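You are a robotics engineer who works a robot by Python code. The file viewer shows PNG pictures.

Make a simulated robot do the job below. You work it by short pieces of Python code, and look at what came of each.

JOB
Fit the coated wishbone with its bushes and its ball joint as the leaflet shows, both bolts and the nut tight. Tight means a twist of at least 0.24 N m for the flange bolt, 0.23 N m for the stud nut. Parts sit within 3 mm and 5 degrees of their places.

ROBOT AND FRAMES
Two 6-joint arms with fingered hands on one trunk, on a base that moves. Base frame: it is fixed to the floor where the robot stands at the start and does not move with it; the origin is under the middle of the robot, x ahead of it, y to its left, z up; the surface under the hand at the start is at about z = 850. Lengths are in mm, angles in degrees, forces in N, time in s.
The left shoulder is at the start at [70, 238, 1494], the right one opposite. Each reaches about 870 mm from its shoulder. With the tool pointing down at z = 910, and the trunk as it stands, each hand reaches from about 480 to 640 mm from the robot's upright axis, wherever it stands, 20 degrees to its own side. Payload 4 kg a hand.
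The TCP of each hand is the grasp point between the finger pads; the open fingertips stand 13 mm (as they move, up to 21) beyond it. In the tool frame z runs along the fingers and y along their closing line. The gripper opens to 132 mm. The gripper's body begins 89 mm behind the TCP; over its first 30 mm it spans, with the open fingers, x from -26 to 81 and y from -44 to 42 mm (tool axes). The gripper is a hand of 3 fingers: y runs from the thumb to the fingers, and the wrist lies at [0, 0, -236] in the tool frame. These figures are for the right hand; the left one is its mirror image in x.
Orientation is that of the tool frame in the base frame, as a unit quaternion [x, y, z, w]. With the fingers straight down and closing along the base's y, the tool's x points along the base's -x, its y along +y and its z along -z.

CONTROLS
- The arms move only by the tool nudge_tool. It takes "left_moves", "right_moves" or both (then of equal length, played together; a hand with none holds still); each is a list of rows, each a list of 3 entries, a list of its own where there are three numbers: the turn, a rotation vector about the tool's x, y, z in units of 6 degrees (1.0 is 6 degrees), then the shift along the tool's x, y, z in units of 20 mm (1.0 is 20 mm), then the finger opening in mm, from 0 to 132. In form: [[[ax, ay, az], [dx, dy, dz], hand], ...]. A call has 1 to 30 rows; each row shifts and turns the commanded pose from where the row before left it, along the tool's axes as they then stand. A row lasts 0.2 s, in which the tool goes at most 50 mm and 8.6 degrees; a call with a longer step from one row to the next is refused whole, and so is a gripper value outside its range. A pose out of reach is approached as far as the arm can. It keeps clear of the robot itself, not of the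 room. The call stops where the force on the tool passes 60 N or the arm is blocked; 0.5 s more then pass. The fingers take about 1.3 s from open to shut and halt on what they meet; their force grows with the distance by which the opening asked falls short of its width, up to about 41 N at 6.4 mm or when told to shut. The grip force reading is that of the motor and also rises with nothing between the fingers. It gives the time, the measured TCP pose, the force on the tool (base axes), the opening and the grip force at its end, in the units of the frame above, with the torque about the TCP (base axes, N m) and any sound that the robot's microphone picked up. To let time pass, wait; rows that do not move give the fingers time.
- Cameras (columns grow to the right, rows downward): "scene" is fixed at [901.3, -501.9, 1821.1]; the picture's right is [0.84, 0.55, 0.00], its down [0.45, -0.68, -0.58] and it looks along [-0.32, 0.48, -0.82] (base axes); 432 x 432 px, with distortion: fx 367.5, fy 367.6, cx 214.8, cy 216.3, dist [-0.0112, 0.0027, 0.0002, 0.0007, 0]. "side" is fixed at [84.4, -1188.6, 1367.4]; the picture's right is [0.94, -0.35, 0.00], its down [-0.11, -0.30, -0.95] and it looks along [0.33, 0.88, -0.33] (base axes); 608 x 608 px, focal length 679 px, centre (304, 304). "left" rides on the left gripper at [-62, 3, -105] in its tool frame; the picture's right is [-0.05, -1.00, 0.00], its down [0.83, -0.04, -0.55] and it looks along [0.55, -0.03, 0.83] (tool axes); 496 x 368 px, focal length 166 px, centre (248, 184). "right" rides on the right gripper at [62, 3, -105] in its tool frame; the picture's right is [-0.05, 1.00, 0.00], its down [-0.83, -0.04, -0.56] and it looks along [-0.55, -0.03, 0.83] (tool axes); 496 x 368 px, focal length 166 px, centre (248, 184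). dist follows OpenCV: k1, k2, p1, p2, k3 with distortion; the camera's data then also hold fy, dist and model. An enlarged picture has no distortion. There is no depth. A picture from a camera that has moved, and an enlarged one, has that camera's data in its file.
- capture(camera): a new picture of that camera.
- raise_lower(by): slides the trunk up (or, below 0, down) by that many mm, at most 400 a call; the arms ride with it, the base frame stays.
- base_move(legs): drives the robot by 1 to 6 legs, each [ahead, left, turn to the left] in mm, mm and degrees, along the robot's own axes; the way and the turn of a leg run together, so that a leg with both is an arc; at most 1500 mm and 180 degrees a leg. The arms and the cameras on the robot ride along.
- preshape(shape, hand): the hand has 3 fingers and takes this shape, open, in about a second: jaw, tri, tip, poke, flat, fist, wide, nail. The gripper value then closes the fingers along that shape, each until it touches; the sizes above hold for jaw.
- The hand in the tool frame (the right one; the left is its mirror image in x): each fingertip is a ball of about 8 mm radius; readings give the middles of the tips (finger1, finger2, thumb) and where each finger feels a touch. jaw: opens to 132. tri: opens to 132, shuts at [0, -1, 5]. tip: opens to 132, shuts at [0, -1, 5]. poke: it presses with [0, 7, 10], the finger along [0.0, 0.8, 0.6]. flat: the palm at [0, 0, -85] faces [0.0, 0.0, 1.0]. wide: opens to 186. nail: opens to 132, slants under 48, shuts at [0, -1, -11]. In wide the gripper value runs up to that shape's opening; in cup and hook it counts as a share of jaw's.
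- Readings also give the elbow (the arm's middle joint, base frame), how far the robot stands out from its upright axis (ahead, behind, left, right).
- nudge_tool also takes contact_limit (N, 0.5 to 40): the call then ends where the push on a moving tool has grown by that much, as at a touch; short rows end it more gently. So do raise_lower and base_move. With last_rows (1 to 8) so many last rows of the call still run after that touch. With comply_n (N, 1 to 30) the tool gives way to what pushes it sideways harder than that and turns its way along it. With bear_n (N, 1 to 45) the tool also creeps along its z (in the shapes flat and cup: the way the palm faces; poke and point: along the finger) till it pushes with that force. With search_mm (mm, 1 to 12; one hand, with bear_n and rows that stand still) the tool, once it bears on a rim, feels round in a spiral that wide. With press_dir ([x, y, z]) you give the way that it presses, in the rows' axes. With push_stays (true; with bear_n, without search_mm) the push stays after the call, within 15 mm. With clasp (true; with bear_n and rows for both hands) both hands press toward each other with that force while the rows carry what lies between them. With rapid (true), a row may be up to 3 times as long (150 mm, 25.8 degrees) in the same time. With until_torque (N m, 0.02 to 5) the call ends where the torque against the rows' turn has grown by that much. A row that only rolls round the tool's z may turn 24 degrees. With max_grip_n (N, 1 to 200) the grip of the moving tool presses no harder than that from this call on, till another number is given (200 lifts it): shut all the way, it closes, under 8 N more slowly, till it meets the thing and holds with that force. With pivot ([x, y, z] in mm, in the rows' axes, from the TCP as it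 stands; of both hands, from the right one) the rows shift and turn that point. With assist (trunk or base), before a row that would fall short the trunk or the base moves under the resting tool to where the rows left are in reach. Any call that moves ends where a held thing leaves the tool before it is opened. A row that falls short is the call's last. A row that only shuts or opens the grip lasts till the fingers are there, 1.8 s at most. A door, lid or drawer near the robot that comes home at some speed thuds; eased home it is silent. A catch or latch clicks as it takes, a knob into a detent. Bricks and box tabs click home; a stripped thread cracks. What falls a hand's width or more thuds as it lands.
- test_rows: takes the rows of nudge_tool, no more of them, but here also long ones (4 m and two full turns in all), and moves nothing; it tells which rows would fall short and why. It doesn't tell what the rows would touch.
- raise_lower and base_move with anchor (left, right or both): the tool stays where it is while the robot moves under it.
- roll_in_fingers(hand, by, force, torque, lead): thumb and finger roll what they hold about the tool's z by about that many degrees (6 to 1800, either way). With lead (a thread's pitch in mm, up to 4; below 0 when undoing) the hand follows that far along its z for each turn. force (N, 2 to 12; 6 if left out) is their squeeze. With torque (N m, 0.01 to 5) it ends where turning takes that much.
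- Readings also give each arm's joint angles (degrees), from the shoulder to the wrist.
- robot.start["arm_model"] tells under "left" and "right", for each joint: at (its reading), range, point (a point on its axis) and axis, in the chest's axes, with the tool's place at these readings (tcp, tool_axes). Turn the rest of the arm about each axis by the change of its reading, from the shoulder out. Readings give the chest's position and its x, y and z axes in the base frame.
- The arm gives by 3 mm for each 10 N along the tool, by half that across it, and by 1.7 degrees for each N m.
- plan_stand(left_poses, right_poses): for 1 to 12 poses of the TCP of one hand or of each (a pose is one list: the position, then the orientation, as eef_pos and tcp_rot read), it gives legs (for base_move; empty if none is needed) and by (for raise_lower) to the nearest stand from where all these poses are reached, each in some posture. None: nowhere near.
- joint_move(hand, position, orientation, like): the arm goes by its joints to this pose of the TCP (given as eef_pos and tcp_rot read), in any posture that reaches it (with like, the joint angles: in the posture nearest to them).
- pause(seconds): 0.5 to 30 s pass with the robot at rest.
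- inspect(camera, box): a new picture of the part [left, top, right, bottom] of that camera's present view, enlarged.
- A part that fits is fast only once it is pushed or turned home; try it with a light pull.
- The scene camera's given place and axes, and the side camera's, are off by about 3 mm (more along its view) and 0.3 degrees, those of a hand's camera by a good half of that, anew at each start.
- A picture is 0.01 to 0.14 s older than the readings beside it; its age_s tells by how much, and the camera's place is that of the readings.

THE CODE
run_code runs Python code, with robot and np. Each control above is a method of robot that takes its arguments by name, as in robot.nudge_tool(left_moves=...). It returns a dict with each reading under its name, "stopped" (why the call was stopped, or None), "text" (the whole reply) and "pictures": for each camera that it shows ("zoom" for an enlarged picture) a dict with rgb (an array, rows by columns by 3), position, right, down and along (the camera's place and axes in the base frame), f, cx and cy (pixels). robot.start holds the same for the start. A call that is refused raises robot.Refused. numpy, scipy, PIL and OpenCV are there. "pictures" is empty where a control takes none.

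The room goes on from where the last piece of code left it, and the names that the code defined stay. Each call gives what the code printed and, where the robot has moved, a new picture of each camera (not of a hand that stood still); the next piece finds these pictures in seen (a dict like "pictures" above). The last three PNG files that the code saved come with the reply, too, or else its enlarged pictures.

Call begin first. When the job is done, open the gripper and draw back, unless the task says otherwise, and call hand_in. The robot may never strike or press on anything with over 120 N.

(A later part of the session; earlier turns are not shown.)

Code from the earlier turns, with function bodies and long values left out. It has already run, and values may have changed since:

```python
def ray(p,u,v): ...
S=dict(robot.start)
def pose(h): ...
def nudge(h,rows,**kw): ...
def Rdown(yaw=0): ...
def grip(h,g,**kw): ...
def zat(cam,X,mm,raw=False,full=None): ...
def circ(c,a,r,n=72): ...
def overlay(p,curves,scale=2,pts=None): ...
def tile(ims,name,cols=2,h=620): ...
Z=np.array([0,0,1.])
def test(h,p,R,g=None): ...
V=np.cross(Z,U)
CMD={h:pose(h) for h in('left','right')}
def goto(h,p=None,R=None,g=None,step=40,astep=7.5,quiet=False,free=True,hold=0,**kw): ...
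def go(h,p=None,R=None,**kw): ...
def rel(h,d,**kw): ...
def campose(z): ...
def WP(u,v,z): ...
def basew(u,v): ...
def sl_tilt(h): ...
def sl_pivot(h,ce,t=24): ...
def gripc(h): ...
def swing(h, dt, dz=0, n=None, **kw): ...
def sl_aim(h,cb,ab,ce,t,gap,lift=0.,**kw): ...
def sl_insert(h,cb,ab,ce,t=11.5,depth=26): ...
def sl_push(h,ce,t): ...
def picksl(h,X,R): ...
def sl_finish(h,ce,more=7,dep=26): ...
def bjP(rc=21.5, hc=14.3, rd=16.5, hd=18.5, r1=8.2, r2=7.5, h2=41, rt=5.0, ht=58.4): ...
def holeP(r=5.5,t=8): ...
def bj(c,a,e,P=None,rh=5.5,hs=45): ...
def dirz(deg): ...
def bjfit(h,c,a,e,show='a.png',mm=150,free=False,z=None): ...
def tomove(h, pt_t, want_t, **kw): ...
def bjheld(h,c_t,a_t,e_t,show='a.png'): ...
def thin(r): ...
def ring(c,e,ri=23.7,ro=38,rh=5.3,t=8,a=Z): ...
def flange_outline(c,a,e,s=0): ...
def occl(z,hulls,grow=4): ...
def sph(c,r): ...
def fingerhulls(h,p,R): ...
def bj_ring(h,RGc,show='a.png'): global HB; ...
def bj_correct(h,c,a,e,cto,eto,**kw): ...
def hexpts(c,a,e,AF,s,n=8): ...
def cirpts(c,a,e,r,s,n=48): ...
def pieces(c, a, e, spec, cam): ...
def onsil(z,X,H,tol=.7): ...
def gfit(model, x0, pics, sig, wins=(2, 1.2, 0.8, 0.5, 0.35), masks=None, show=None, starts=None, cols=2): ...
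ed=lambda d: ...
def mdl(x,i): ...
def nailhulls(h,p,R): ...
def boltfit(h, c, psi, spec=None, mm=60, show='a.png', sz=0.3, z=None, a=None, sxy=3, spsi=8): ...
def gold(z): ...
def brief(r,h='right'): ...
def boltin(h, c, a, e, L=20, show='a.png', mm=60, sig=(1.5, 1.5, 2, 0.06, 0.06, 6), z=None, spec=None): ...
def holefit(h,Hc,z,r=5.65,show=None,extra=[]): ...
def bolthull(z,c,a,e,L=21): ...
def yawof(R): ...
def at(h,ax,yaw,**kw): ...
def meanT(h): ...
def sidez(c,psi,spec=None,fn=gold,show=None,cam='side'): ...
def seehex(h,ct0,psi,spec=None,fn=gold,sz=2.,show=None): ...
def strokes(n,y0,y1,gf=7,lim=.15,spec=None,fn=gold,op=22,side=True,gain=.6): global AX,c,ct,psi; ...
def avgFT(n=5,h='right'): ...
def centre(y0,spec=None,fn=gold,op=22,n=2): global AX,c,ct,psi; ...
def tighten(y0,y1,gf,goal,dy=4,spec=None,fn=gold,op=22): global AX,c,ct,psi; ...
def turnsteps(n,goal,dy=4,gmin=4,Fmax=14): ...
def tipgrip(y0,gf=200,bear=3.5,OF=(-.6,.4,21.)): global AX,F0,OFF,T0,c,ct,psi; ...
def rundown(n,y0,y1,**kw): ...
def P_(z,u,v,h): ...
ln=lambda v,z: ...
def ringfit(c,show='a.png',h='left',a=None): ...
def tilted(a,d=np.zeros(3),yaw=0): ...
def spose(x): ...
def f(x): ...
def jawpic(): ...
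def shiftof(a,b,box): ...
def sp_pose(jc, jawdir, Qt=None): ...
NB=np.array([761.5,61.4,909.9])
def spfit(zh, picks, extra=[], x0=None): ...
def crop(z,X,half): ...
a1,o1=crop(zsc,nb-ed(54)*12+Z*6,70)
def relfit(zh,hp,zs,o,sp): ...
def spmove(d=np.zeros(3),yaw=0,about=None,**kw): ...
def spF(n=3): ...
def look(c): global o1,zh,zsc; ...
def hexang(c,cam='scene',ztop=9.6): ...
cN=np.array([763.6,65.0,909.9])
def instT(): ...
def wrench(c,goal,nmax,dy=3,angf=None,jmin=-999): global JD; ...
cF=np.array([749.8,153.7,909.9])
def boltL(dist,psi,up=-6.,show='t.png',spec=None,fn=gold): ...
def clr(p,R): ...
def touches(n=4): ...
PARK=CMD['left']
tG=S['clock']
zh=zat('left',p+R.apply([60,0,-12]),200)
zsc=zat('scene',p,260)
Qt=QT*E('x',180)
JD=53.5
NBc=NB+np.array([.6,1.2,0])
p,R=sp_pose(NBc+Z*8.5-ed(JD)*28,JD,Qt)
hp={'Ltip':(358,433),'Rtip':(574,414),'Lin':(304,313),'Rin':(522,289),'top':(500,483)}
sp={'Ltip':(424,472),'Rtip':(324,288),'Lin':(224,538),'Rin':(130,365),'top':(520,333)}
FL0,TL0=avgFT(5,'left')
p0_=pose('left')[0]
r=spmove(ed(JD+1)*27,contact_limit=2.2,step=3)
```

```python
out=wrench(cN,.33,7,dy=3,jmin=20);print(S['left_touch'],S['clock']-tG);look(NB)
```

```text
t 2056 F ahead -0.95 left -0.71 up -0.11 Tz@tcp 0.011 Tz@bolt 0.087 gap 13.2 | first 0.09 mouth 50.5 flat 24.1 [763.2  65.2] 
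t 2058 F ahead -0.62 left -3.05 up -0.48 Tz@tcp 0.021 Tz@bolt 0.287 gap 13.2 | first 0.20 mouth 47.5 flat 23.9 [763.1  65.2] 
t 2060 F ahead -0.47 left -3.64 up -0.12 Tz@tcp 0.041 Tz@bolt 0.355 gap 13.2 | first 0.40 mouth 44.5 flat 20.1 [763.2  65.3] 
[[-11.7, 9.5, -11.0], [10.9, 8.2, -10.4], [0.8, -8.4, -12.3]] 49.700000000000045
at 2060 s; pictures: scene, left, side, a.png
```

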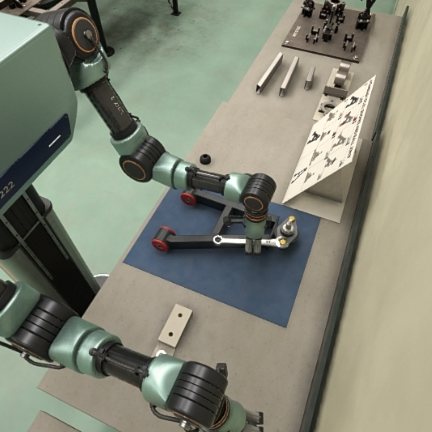

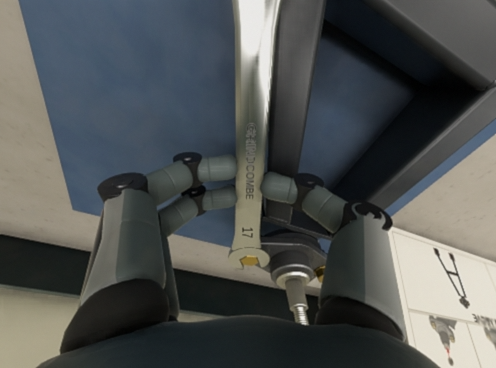

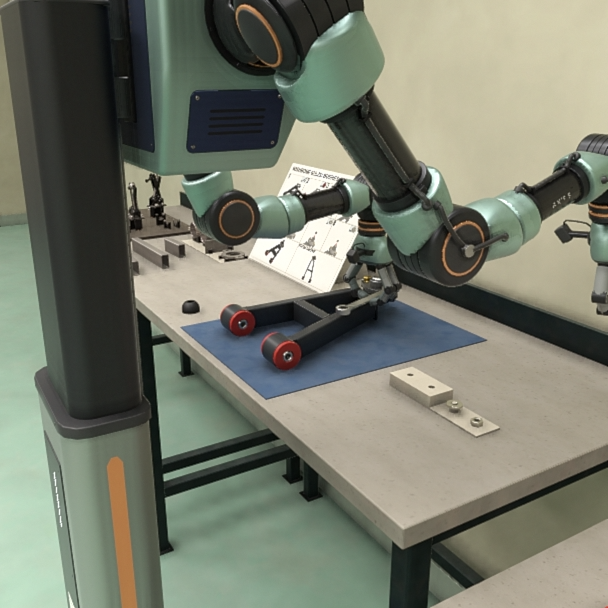

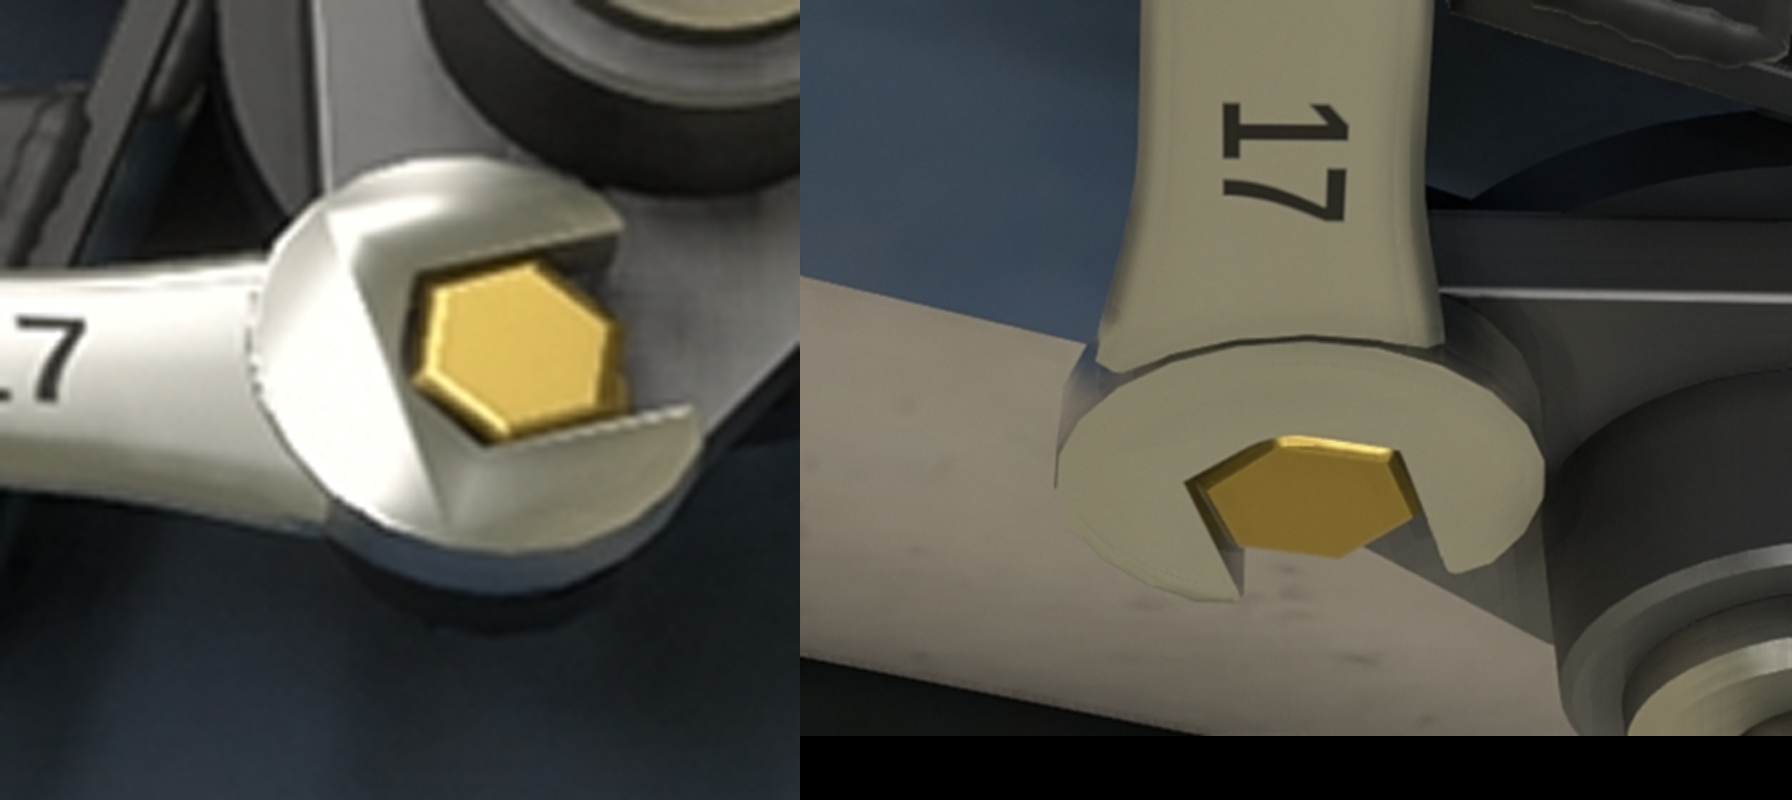

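```python
spF(3)
spmove(yaw=5.5);JD+=5.5
r=spmove(-ed(JD)*28,contact_limit=3,step=5);print(r['stopped'])
spF(5);print(hexang(cN),hexang(cF),S['left_touch'],S['clock']-tG)
p,R=CMD['left'];go('left',p-ed(JD)*15+Z*28,R,quiet=True)
pk_=PARK[0]+V*5
go('left',pk_+Z*35,PARK[1],quiet=True)
r=go('left',pk_+Z*4,PARK[1],contact_limit=2,step=10)
for i in range(8):
    goto('left',CMD['left'][0]-Z*1,quiet=True,free=False)
    F,T=avgFT(1,'left');print(pose('left')[0],F.round(2),T.round(3),S['left_finger_gap'])
    if F[2]>-.2: break
p,R=pose('left');tile([zat('scene',p,300)['rgb'],zat('side',p,280)['rgb']],'t.png')
```

```text
t 2062 F ahead -0.84 left -3.60 up -0.14 Tz@tcp 0.037 Tz@bolt 0.354 gap 13.2
None
t 2067 F ahead -0.18 left 0.10 up 0.06 Tz@tcp 0.002 Tz@bolt -0.003 gap 12.4
(np.float64(21.64560456226358), array([763.24,  65.4 ])) (np.float64(28.1281100550487), array([748.49, 154.54])) [[-10.9, 7.2, -9.8], [12.0, 8.2, -10.8], [-0.2, -9.2, -11.5]] 56.700000000000045
left t 2072.4 p [503.2  27.9 897.3] z [-0.    0.01 -1.  ] y [ 0.99  0.17 -0.  ] F [0.6, 0.1, -2.6] T [0.01, -0.02, -0.01] gap 12.4 gf 10.2 stop None
   err [-0.63 -0.02 -1.4 ] 0.42
[503.4  27.9 897.6] [-0.22 -0.21 -1.23] [-0.02  0.   -0.01] 12.4
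[502.   27.3 897.6] [-0.38  0.09 -1.17] [-0.02  0.02 -0.01] 12.5
[503.4  27.9 895.8] [-0.07  0.18 -0.5 ] [-0.01  0.02  0.  ] 12.7
[503.1  28.4 895.3] [ 0.64 -0.51  0.72] [-0.01 -0.04 -0.03] 12.9
at 2076 s; pictures: scene, left, side, t.png
```

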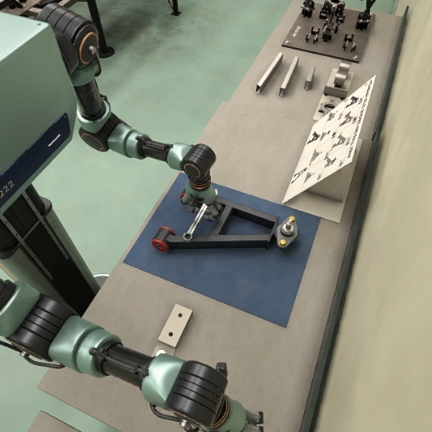

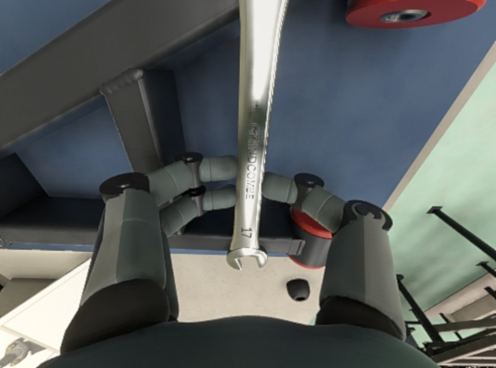

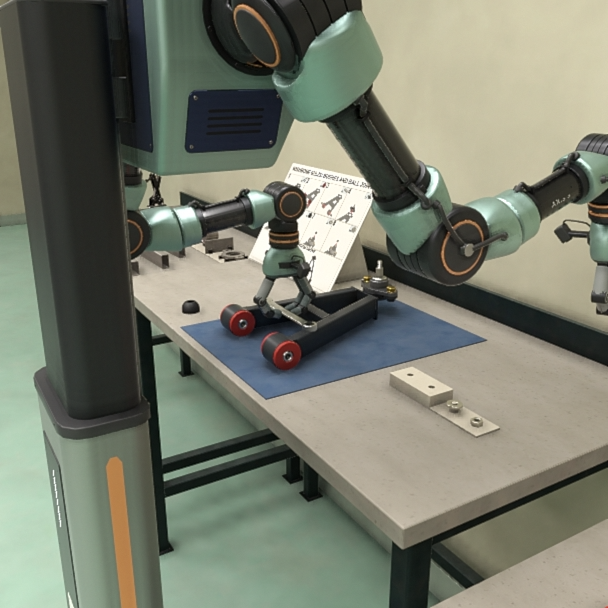

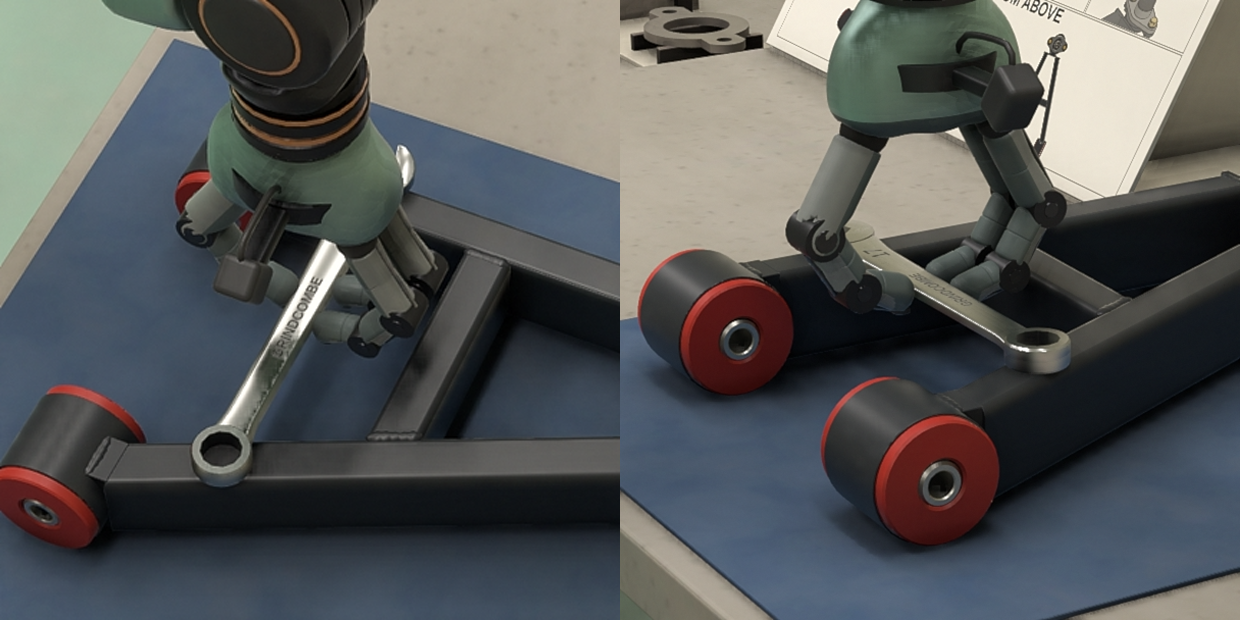

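```python
r=nudge('left',[[[0,0,0],[0,0,0],g_] for g_ in (15.,18.,22.,26.,30.,30.)])
PARK=CMD['left']
rel('left',[0,0,90],contact_limit=3,step=15,quiet=True)
BT=np.array([359.1,259.5,873.2])
tile([zat('scene',PARK[0],300)['rgb'],zat('scene',BT,80)['rgb'],zat('side',BT-Z*10,80)['rgb'],zat('side',WP(360,330,90),260)['rgb']],'t.png')
```

```text
at 2082 s; pictures: scene, left, side, t.png
```

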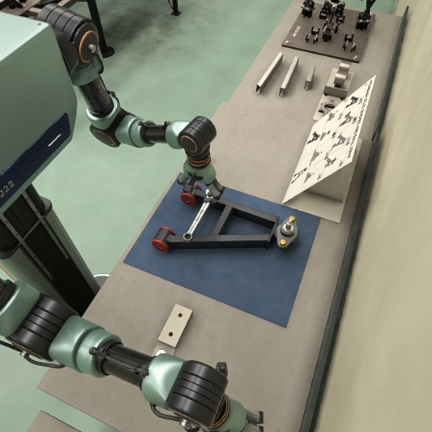

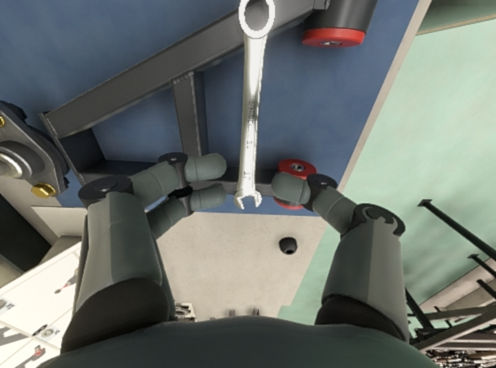

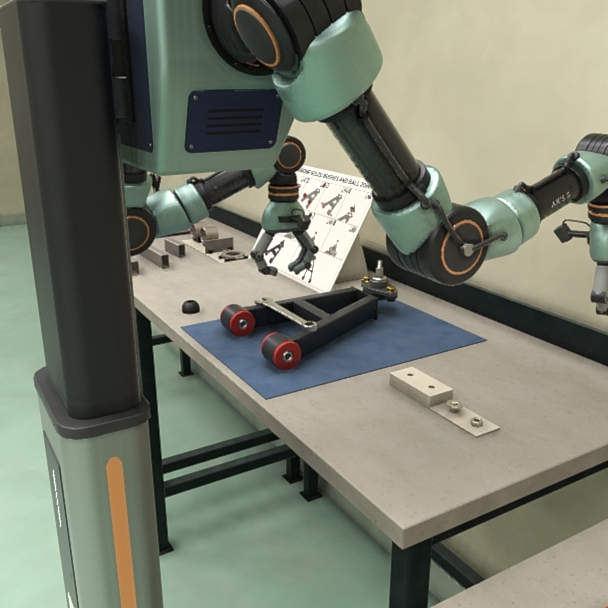

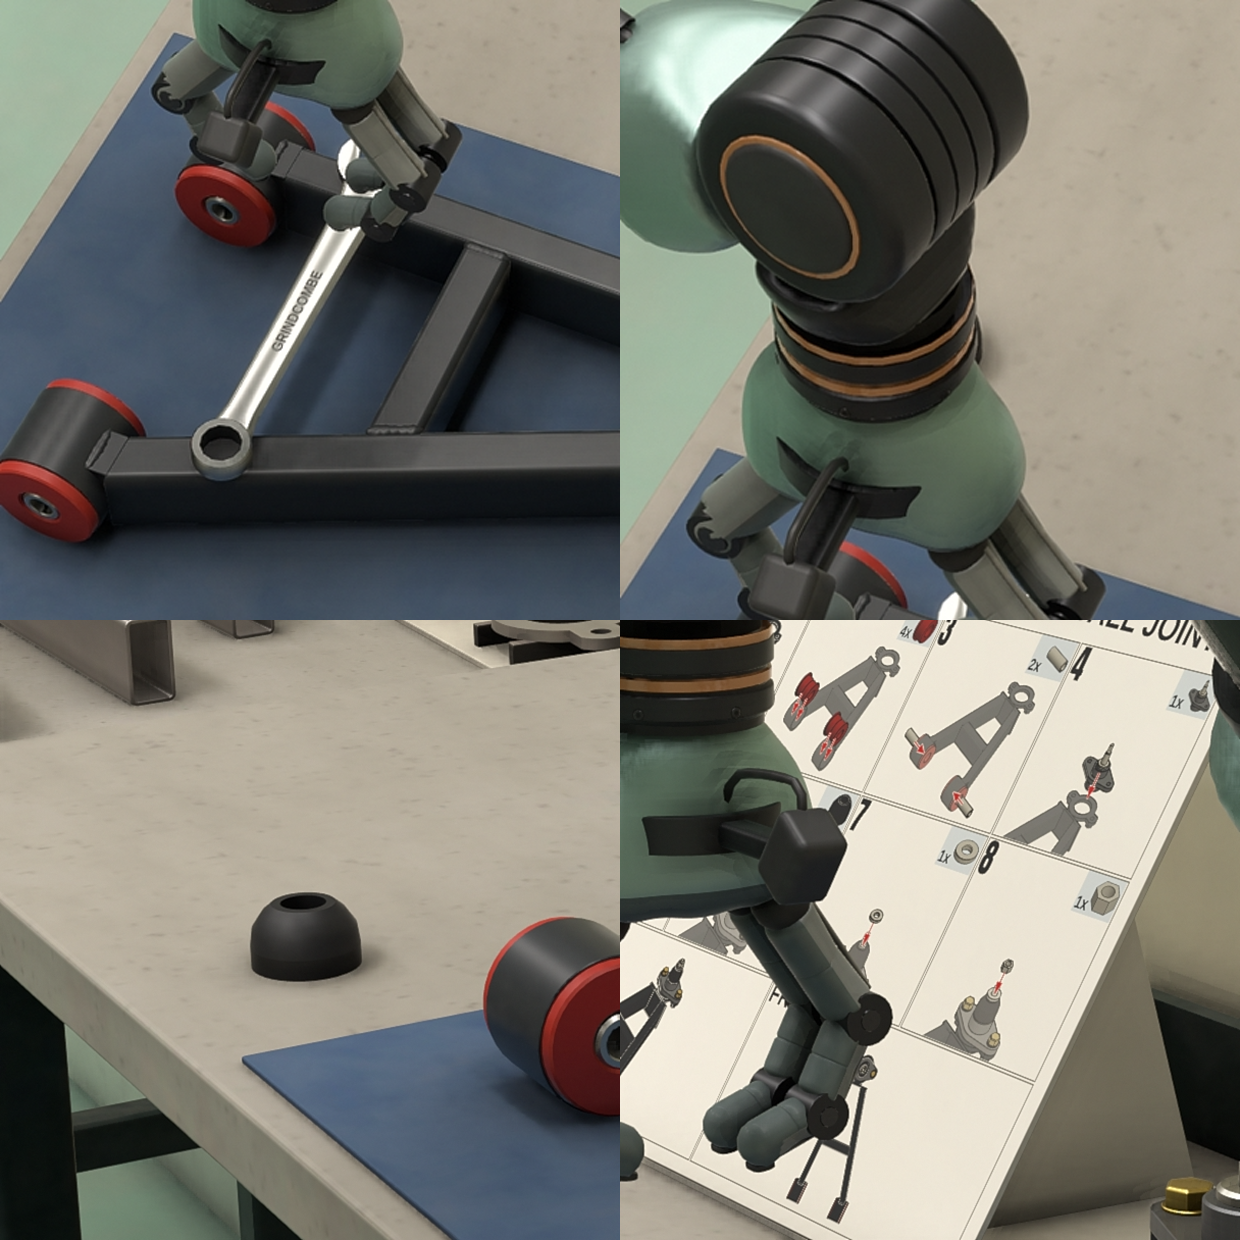

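```python
BJ=np.array([754.6,105.8,909.9])
for yaw in (-80,-50,-110,-20):
    print(yaw,test('left',np.r_[BT[:2],848],Rdown(yaw)),test('left',np.r_[BT[:2],930],Rdown(yaw)))
    print('   ',test('left',np.r_[BJ[:2],925],Rdown(yaw)),test('left',np.r_[BJ[:2],990],Rdown(yaw)))
print(S['left_elbow'],S['chest position'])
```

```text
-80 (True, 'every row is in reach') (False, "left hand would fall short: row 4, 5, 6, 7 (row 4: the arm can't take that pose from this posture; short by 5.0 mm and 0.0 degrees; the last pose is in reach with the trunk moved by 50.0 mm; with assist the robot looks for a place from which the rows are in reach)")
    (True, 'every row is in reach') (True, 'every row is in reach')
-50 (True, 'every row is in reach') (False, "left hand would fall short: row 4, 5, 6, 7 (row 4: the arm can't take that pose from this posture; short by 5.0 mm and 1.0 degrees; the last pose is in reach with the trunk moved by 50.0 mm; with assist the robot looks for a place from which the rows are in reach)")
    (True, 'every row is in reach') (True, 'every row is in reach')
-110 (True, 'every row is in reach') (False, "left hand would fall short: row 4, 5, 6, 7 (row 4: the arm can't take that pose from this posture; short by 5.0 mm and 1.0 degrees; the last pose is in reach with the trunk moved by 50.0 mm; with assist the robot looks for a place from which the rows are in reach)")
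    (True, 'every row is in reach') (True, 'every row is in reach')
-20 (True, 'every row is in reach') (False, "left hand would fall short: row 6, 7, 8, 9 (row 6: the arm can't take that pose from this posture; short by 29.0 mm and 6.0 degrees; the last pose is in reach with the trunk moved by 50.0 mm; with assist the robot looks for a place from which the rows are in reach)")
    (True, 'every row is in reach') (True, 'every row is in reach')
[201.5, 20.5, 1115.8] [218.8, -304.2, 1425.9]
at 2082 s; pictures: scene, side
```

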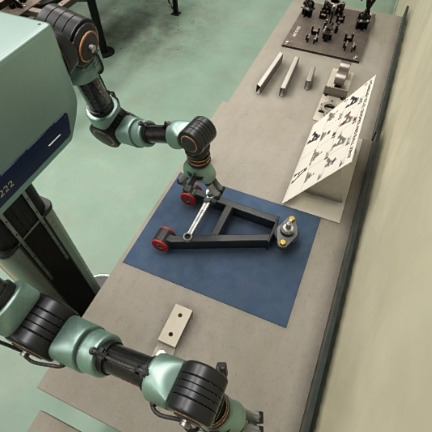

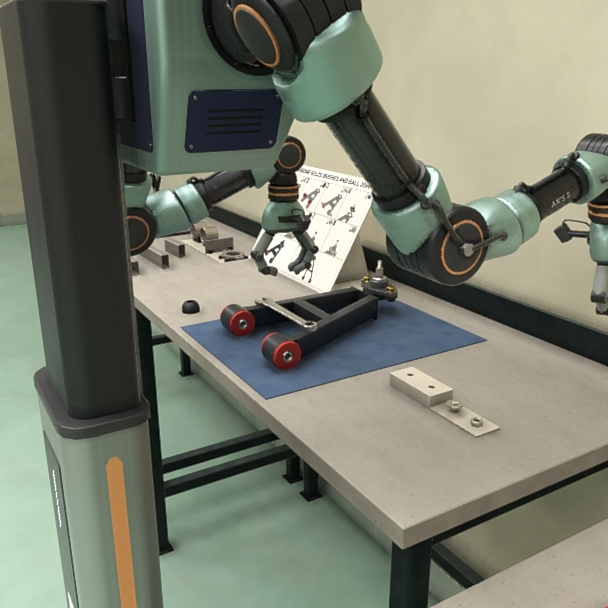

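```python
basew(-420,-150)
print(test('left',np.r_[BT[:2],848],Rdown(-80)),test('left',np.r_[BT[:2],930],Rdown(-80)))
go('left',np.r_[BT[:2],935],Rdown(-80),g=47.)
go('left',np.r_[BT[:2],885],Rdown(-80),g=47.,contact_limit=3,step=15)
zh=zat('left',BT-Z*8,100);zsd=zat('side',BT-Z*8,100)
tile([overlay(zh,[circ(BT,Z,8),circ(BT-Z*23,Z,19.2)]),overlay(zsd,[circ(BT,Z,8),circ(BT-Z*23,Z,19.2)])],'t.png',h=736)
```

```text
base [47.2, -228.6, 9.4] None [50.9, -226.8, 1425.2]
(True, 'every row is in reach') (True, 'every row is in reach')
left t 2086.7 p [359.  258.3 934.9] z [-0.   -0.01 -1.  ] y [ 0.98  0.18 -0.  ] F [-0.3, 0.3, -0.3] T [-0.02, 0.02, -0.02] gap 48.8 gf 0.1 stop None
   err [-0.1 -1.2 -0.1] 0.39
left t 2089.1 p [358.6 259.2 884.9] z [-0.   -0.01 -1.  ] y [ 0.98  0.18 -0.01] F [0.3, 0.1, 0.7] T [0.0, 0.0, -0.01] gap 48.8 gf 0.1 stop None
   err [-0.5 -0.3 -0.1] 0.37
at 2089 s; pictures: scene, right, left, side, t.png
```

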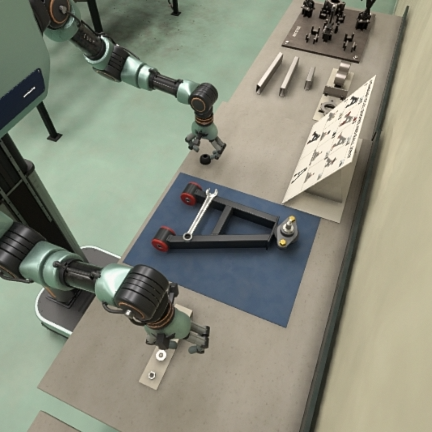

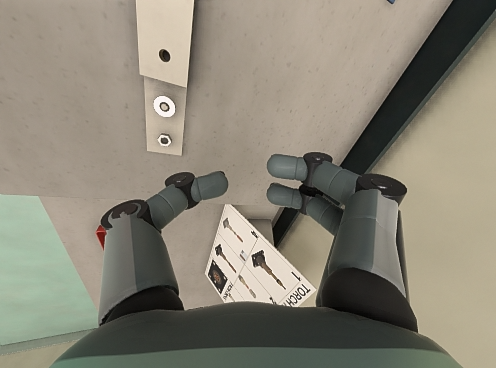

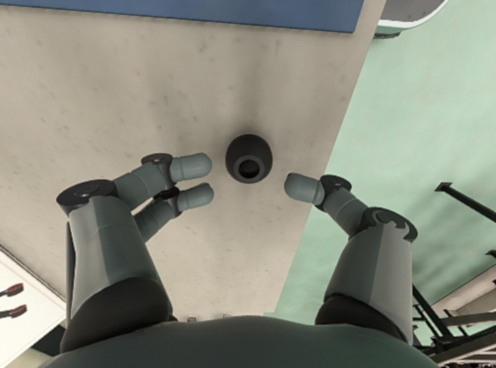

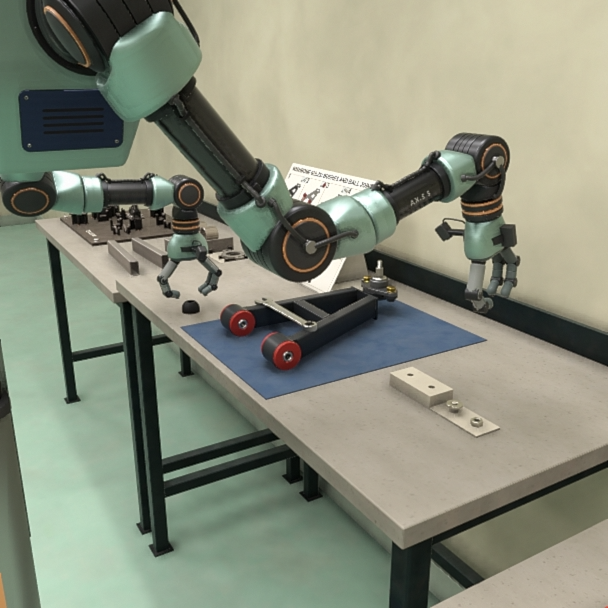

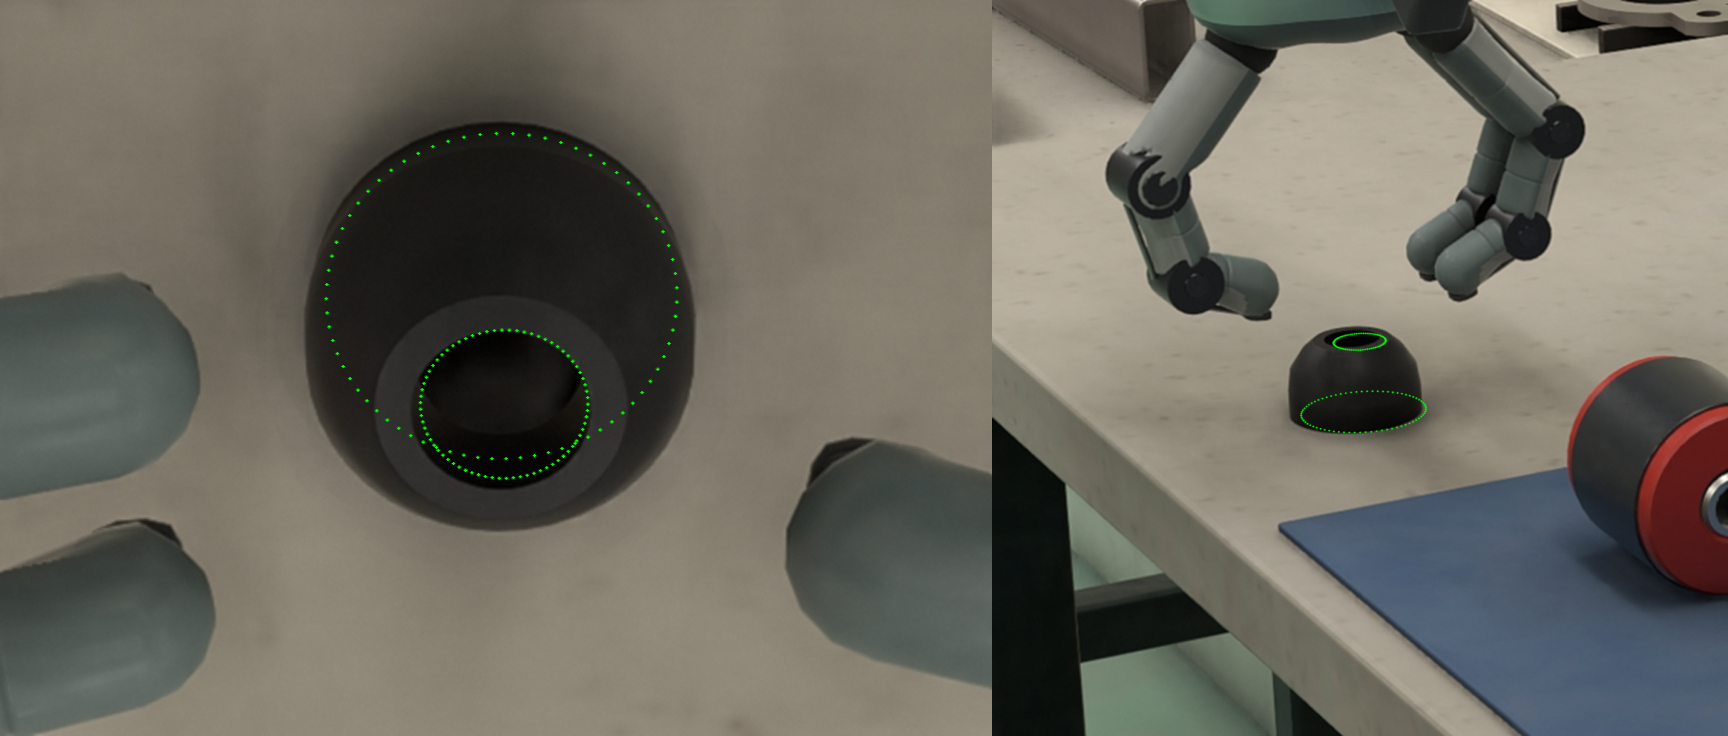

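```python
r=go('left',np.r_[BT[:2]+[0,.4],848.3],Rdown(-80),contact_limit=2.5,step=8)
print(avgFT(2,'left'))
zh=zat('left',BT-Z*8,100);zsd=zat('side',BT-Z*8,100)
tile([zh['rgb'],zsd['rgb']],'t.png',h=736)
```

```text
left t 2090.9 p [359.9 262.1 847.4] z [-0.   -0.01 -1.  ] y [ 0.98  0.18 -0.  ] F [-0.1, -0.9, 0.3] T [-0.02, 0.02, 0.02] gap 49.0 gf 0.0 stop None
   err [ 0.8  2.2 -0.9] 0.39
(array([0.13, 0.16, 0.59]), array([0.  , 0.02, 0.02]))
at 2092 s; pictures: scene, left, side, t.png
```

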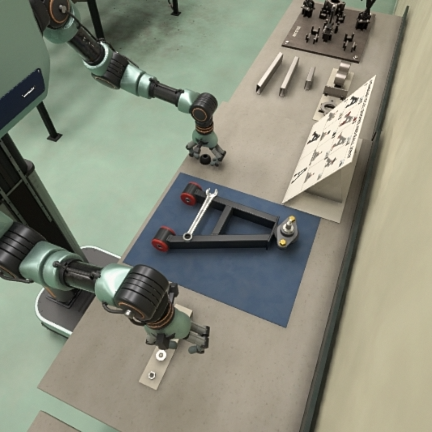

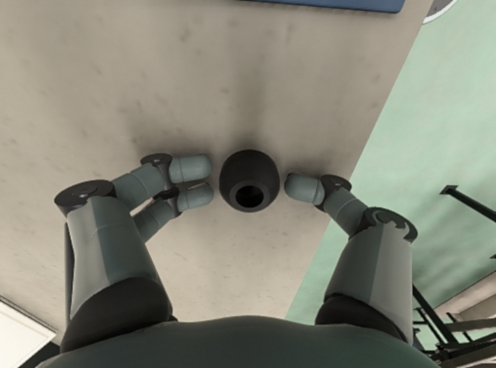

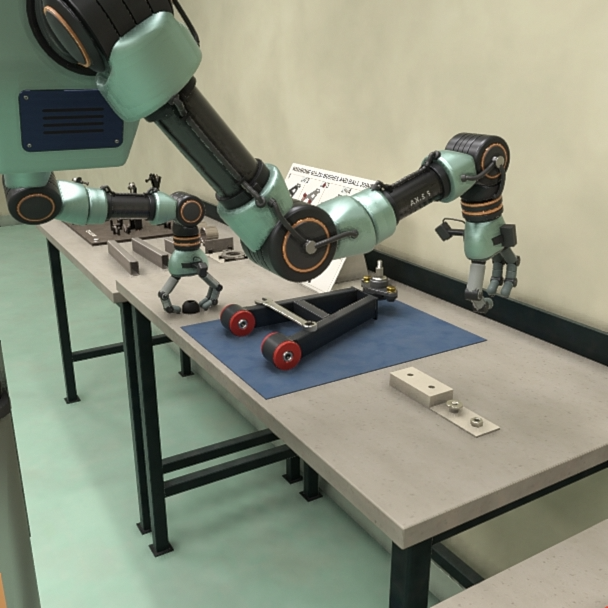

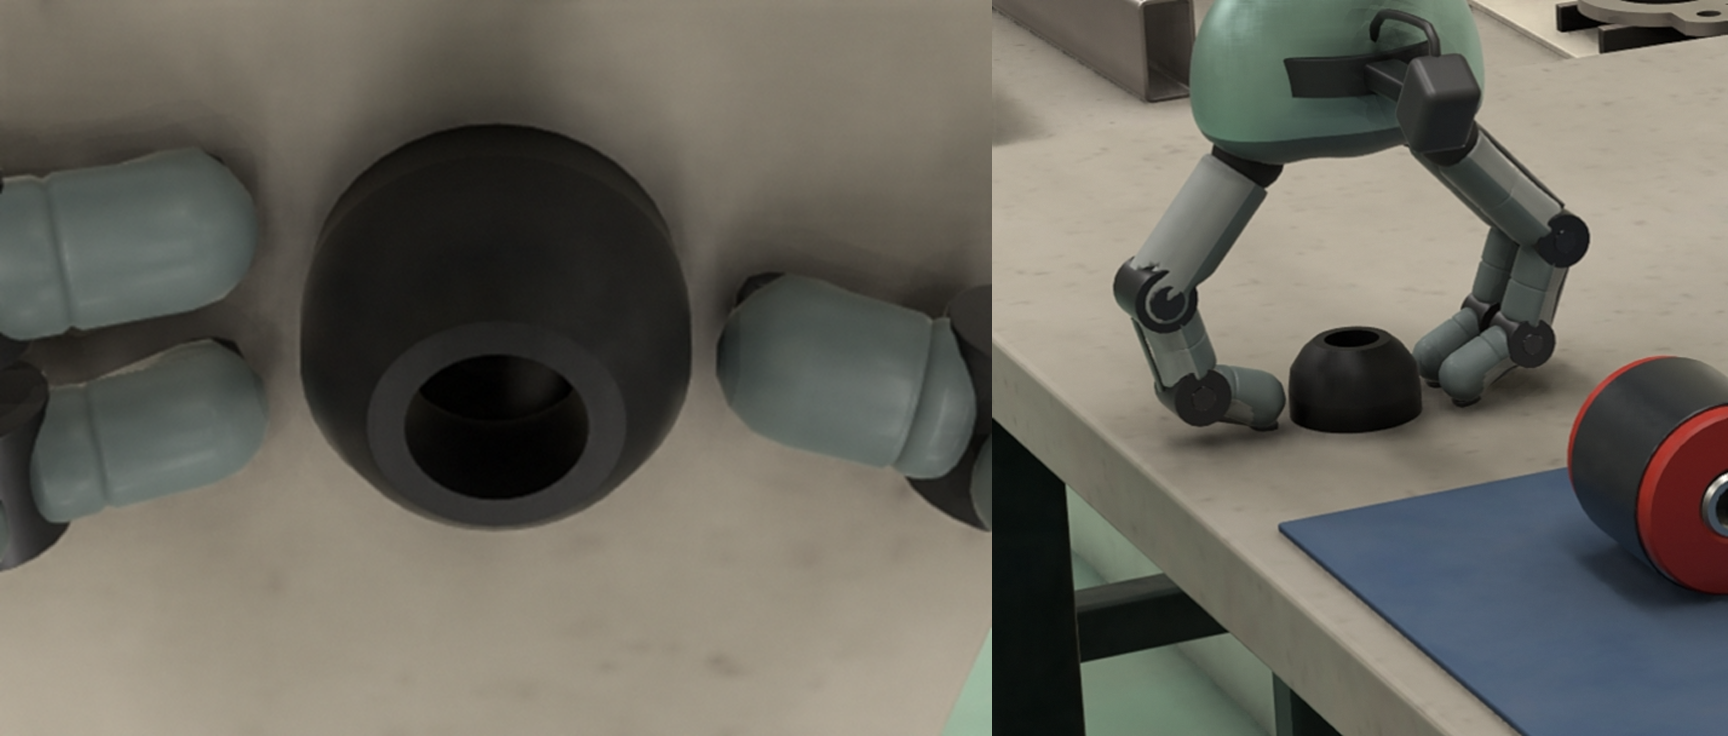

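```python
goto('left',CMD['left'][0]+Z*.6,quiet=True,free=False)
r=grip('left',0.,max_grip_n=4);brief(r,'left');touches(2)
pB=pose('left')[0]
r=rel('left',[0,0,25],step=8,quiet=True);brief(r,'left');print(avgFT(3,'left'))
p,R=pose('left')
zh=zat('left',p+Z*14,100);zsd=zat('side',p+Z*14,100)
tile([zh['rgb'],zsd['rgb']],'t.png',h=736)
```

```text
left_mean force: [0.0, 0.27, 0.31] | left_finger_gap: 33.7 | left_grip_force: 3.4 | left_fingertips: [[-12.2, 23.6, -11.0], [12.3, 23.2, -10.3], [-0.6, -26.2, -12.2]] | left_touch: [[-8.6, 18.6, -9.4], [8.1, 17.4, -9.5], [0.5, -20.4, -11.5]] | left joints allow a turn about the tool's z of: [170.0, -170.0]
touch [[-7.6, 18.4, -9.7], [8.4, 18.4, -9.9], [0.5, -20.4, -10.5]] tips [[-12.2, 23.6, -11.0], [12.3, 23.2, -10.3], [-0.6, -26.2, -12.2]] F [-0.02, 0.07, -0.17] gap 33.1 [359.8 262.2 847.5]
left_finger_gap: 33.1 | left_grip_force: 2.3 | left_fingertips: [[-12.2, 23.6, -11.0], [12.3, 23.2, -10.3], [-0.6, -26.2, -12.2]] | left_touch: [[-7.7, 17.9, -9.9], [8.1, 18.7, -11.0], [-0.3, -20.1, -11.7]] | left joints allow a turn about the tool's z of: [170.0, -170.0]
(array([0.06, 0.06, 0.06]), array([-0.02,  0.01,  0.  ]))
at 2098 s; pictures: scene, left, side, t.png
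```

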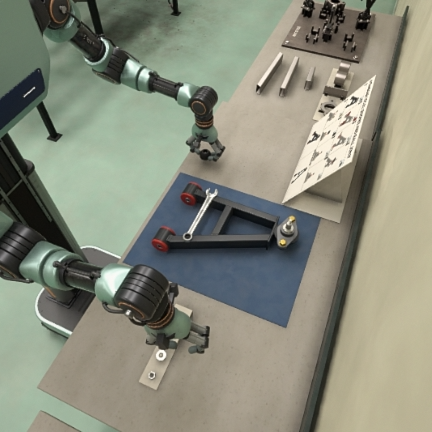

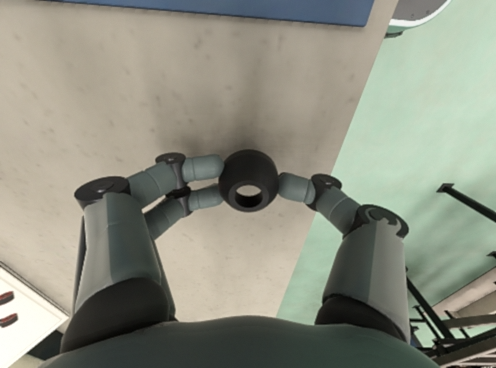

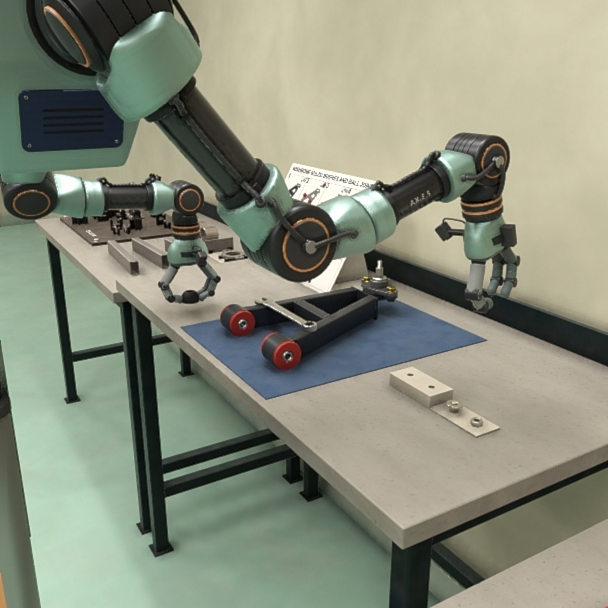

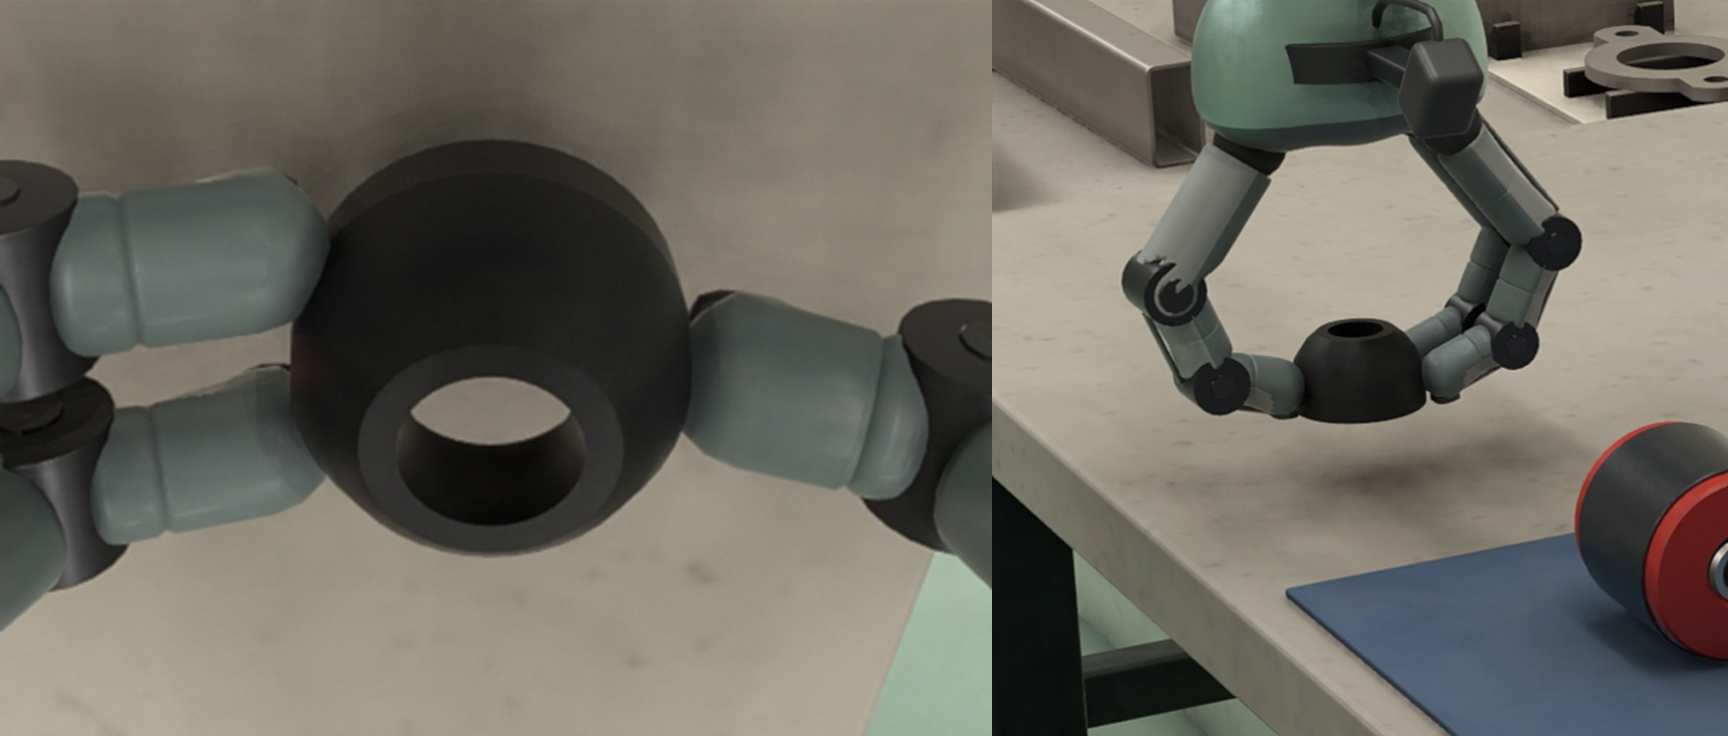

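```python
p,R=campose(zh)
o,d=ray(zh,491/2,450/2);o=R.inv().apply(o-p);d=R.inv().apply(d);print('top centre in tool',[(o+d*(z-o[2])/d[2]).round(1) for z in(-25,-26,-27)])
tB=S['clock']
go('left',WP(0,230,0)*[1,1,0]+Z*1000,Rdown(-80),quiet=True)
basew(-265,-200)
go('left',np.r_[BJ[:2],1000]-V*42,Rdown(-80),quiet=True)
r=go('left',np.r_[BJ[:2],972]-V*42,Rdown(-80),contact_limit=2,step=15);brief(r,'left')
p,R=pose('left')
zh=zat('left',BJ+Z*45,130);zsd=zat('side',BJ+Z*50,100);zsc=zat('scene',BJ+Z*50,100)
tile([zh['rgb'],zsd['rgb'],zsc['rgb']],'t.png',h=736)
```

```text
top centre in tool [array([  0.1,  -0.2, -25. ]), array([ -0.7,  -0.1, -26. ]), array([ -1.5,  -0.1, -27. ])]
base [210.4, -253.8, 9.6] None [216.6, -252.4, 1424.4]
left t 2104.9 p [761.7  65.  973.1] z [-0. -0. -1.] y [ 0.98  0.18 -0.  ] F [0.5, 0.5, -0.4] T [0.0, 0.04, 0.02] gap 32.4 gf 4.3 stop None
   err [-0.19  0.56  1.1 ] 0.28
left_finger_gap: 32.4 | left_grip_force: 4.3 | left_fingertips: [[-11.5, 22.5, -9.9], [11.2, 22.5, -10.5], [-0.6, -26.2, -12.2]] | left_touch: [[-8.8, 17.6, -10.2], [8.8, 17.6, -10.5], [0.1, -20.2, -10.8]] | left joints allow a turn about the tool's z of: [170.0, -170.0]
at 2105 s; pictures: scene, right, left, side, t.png
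```

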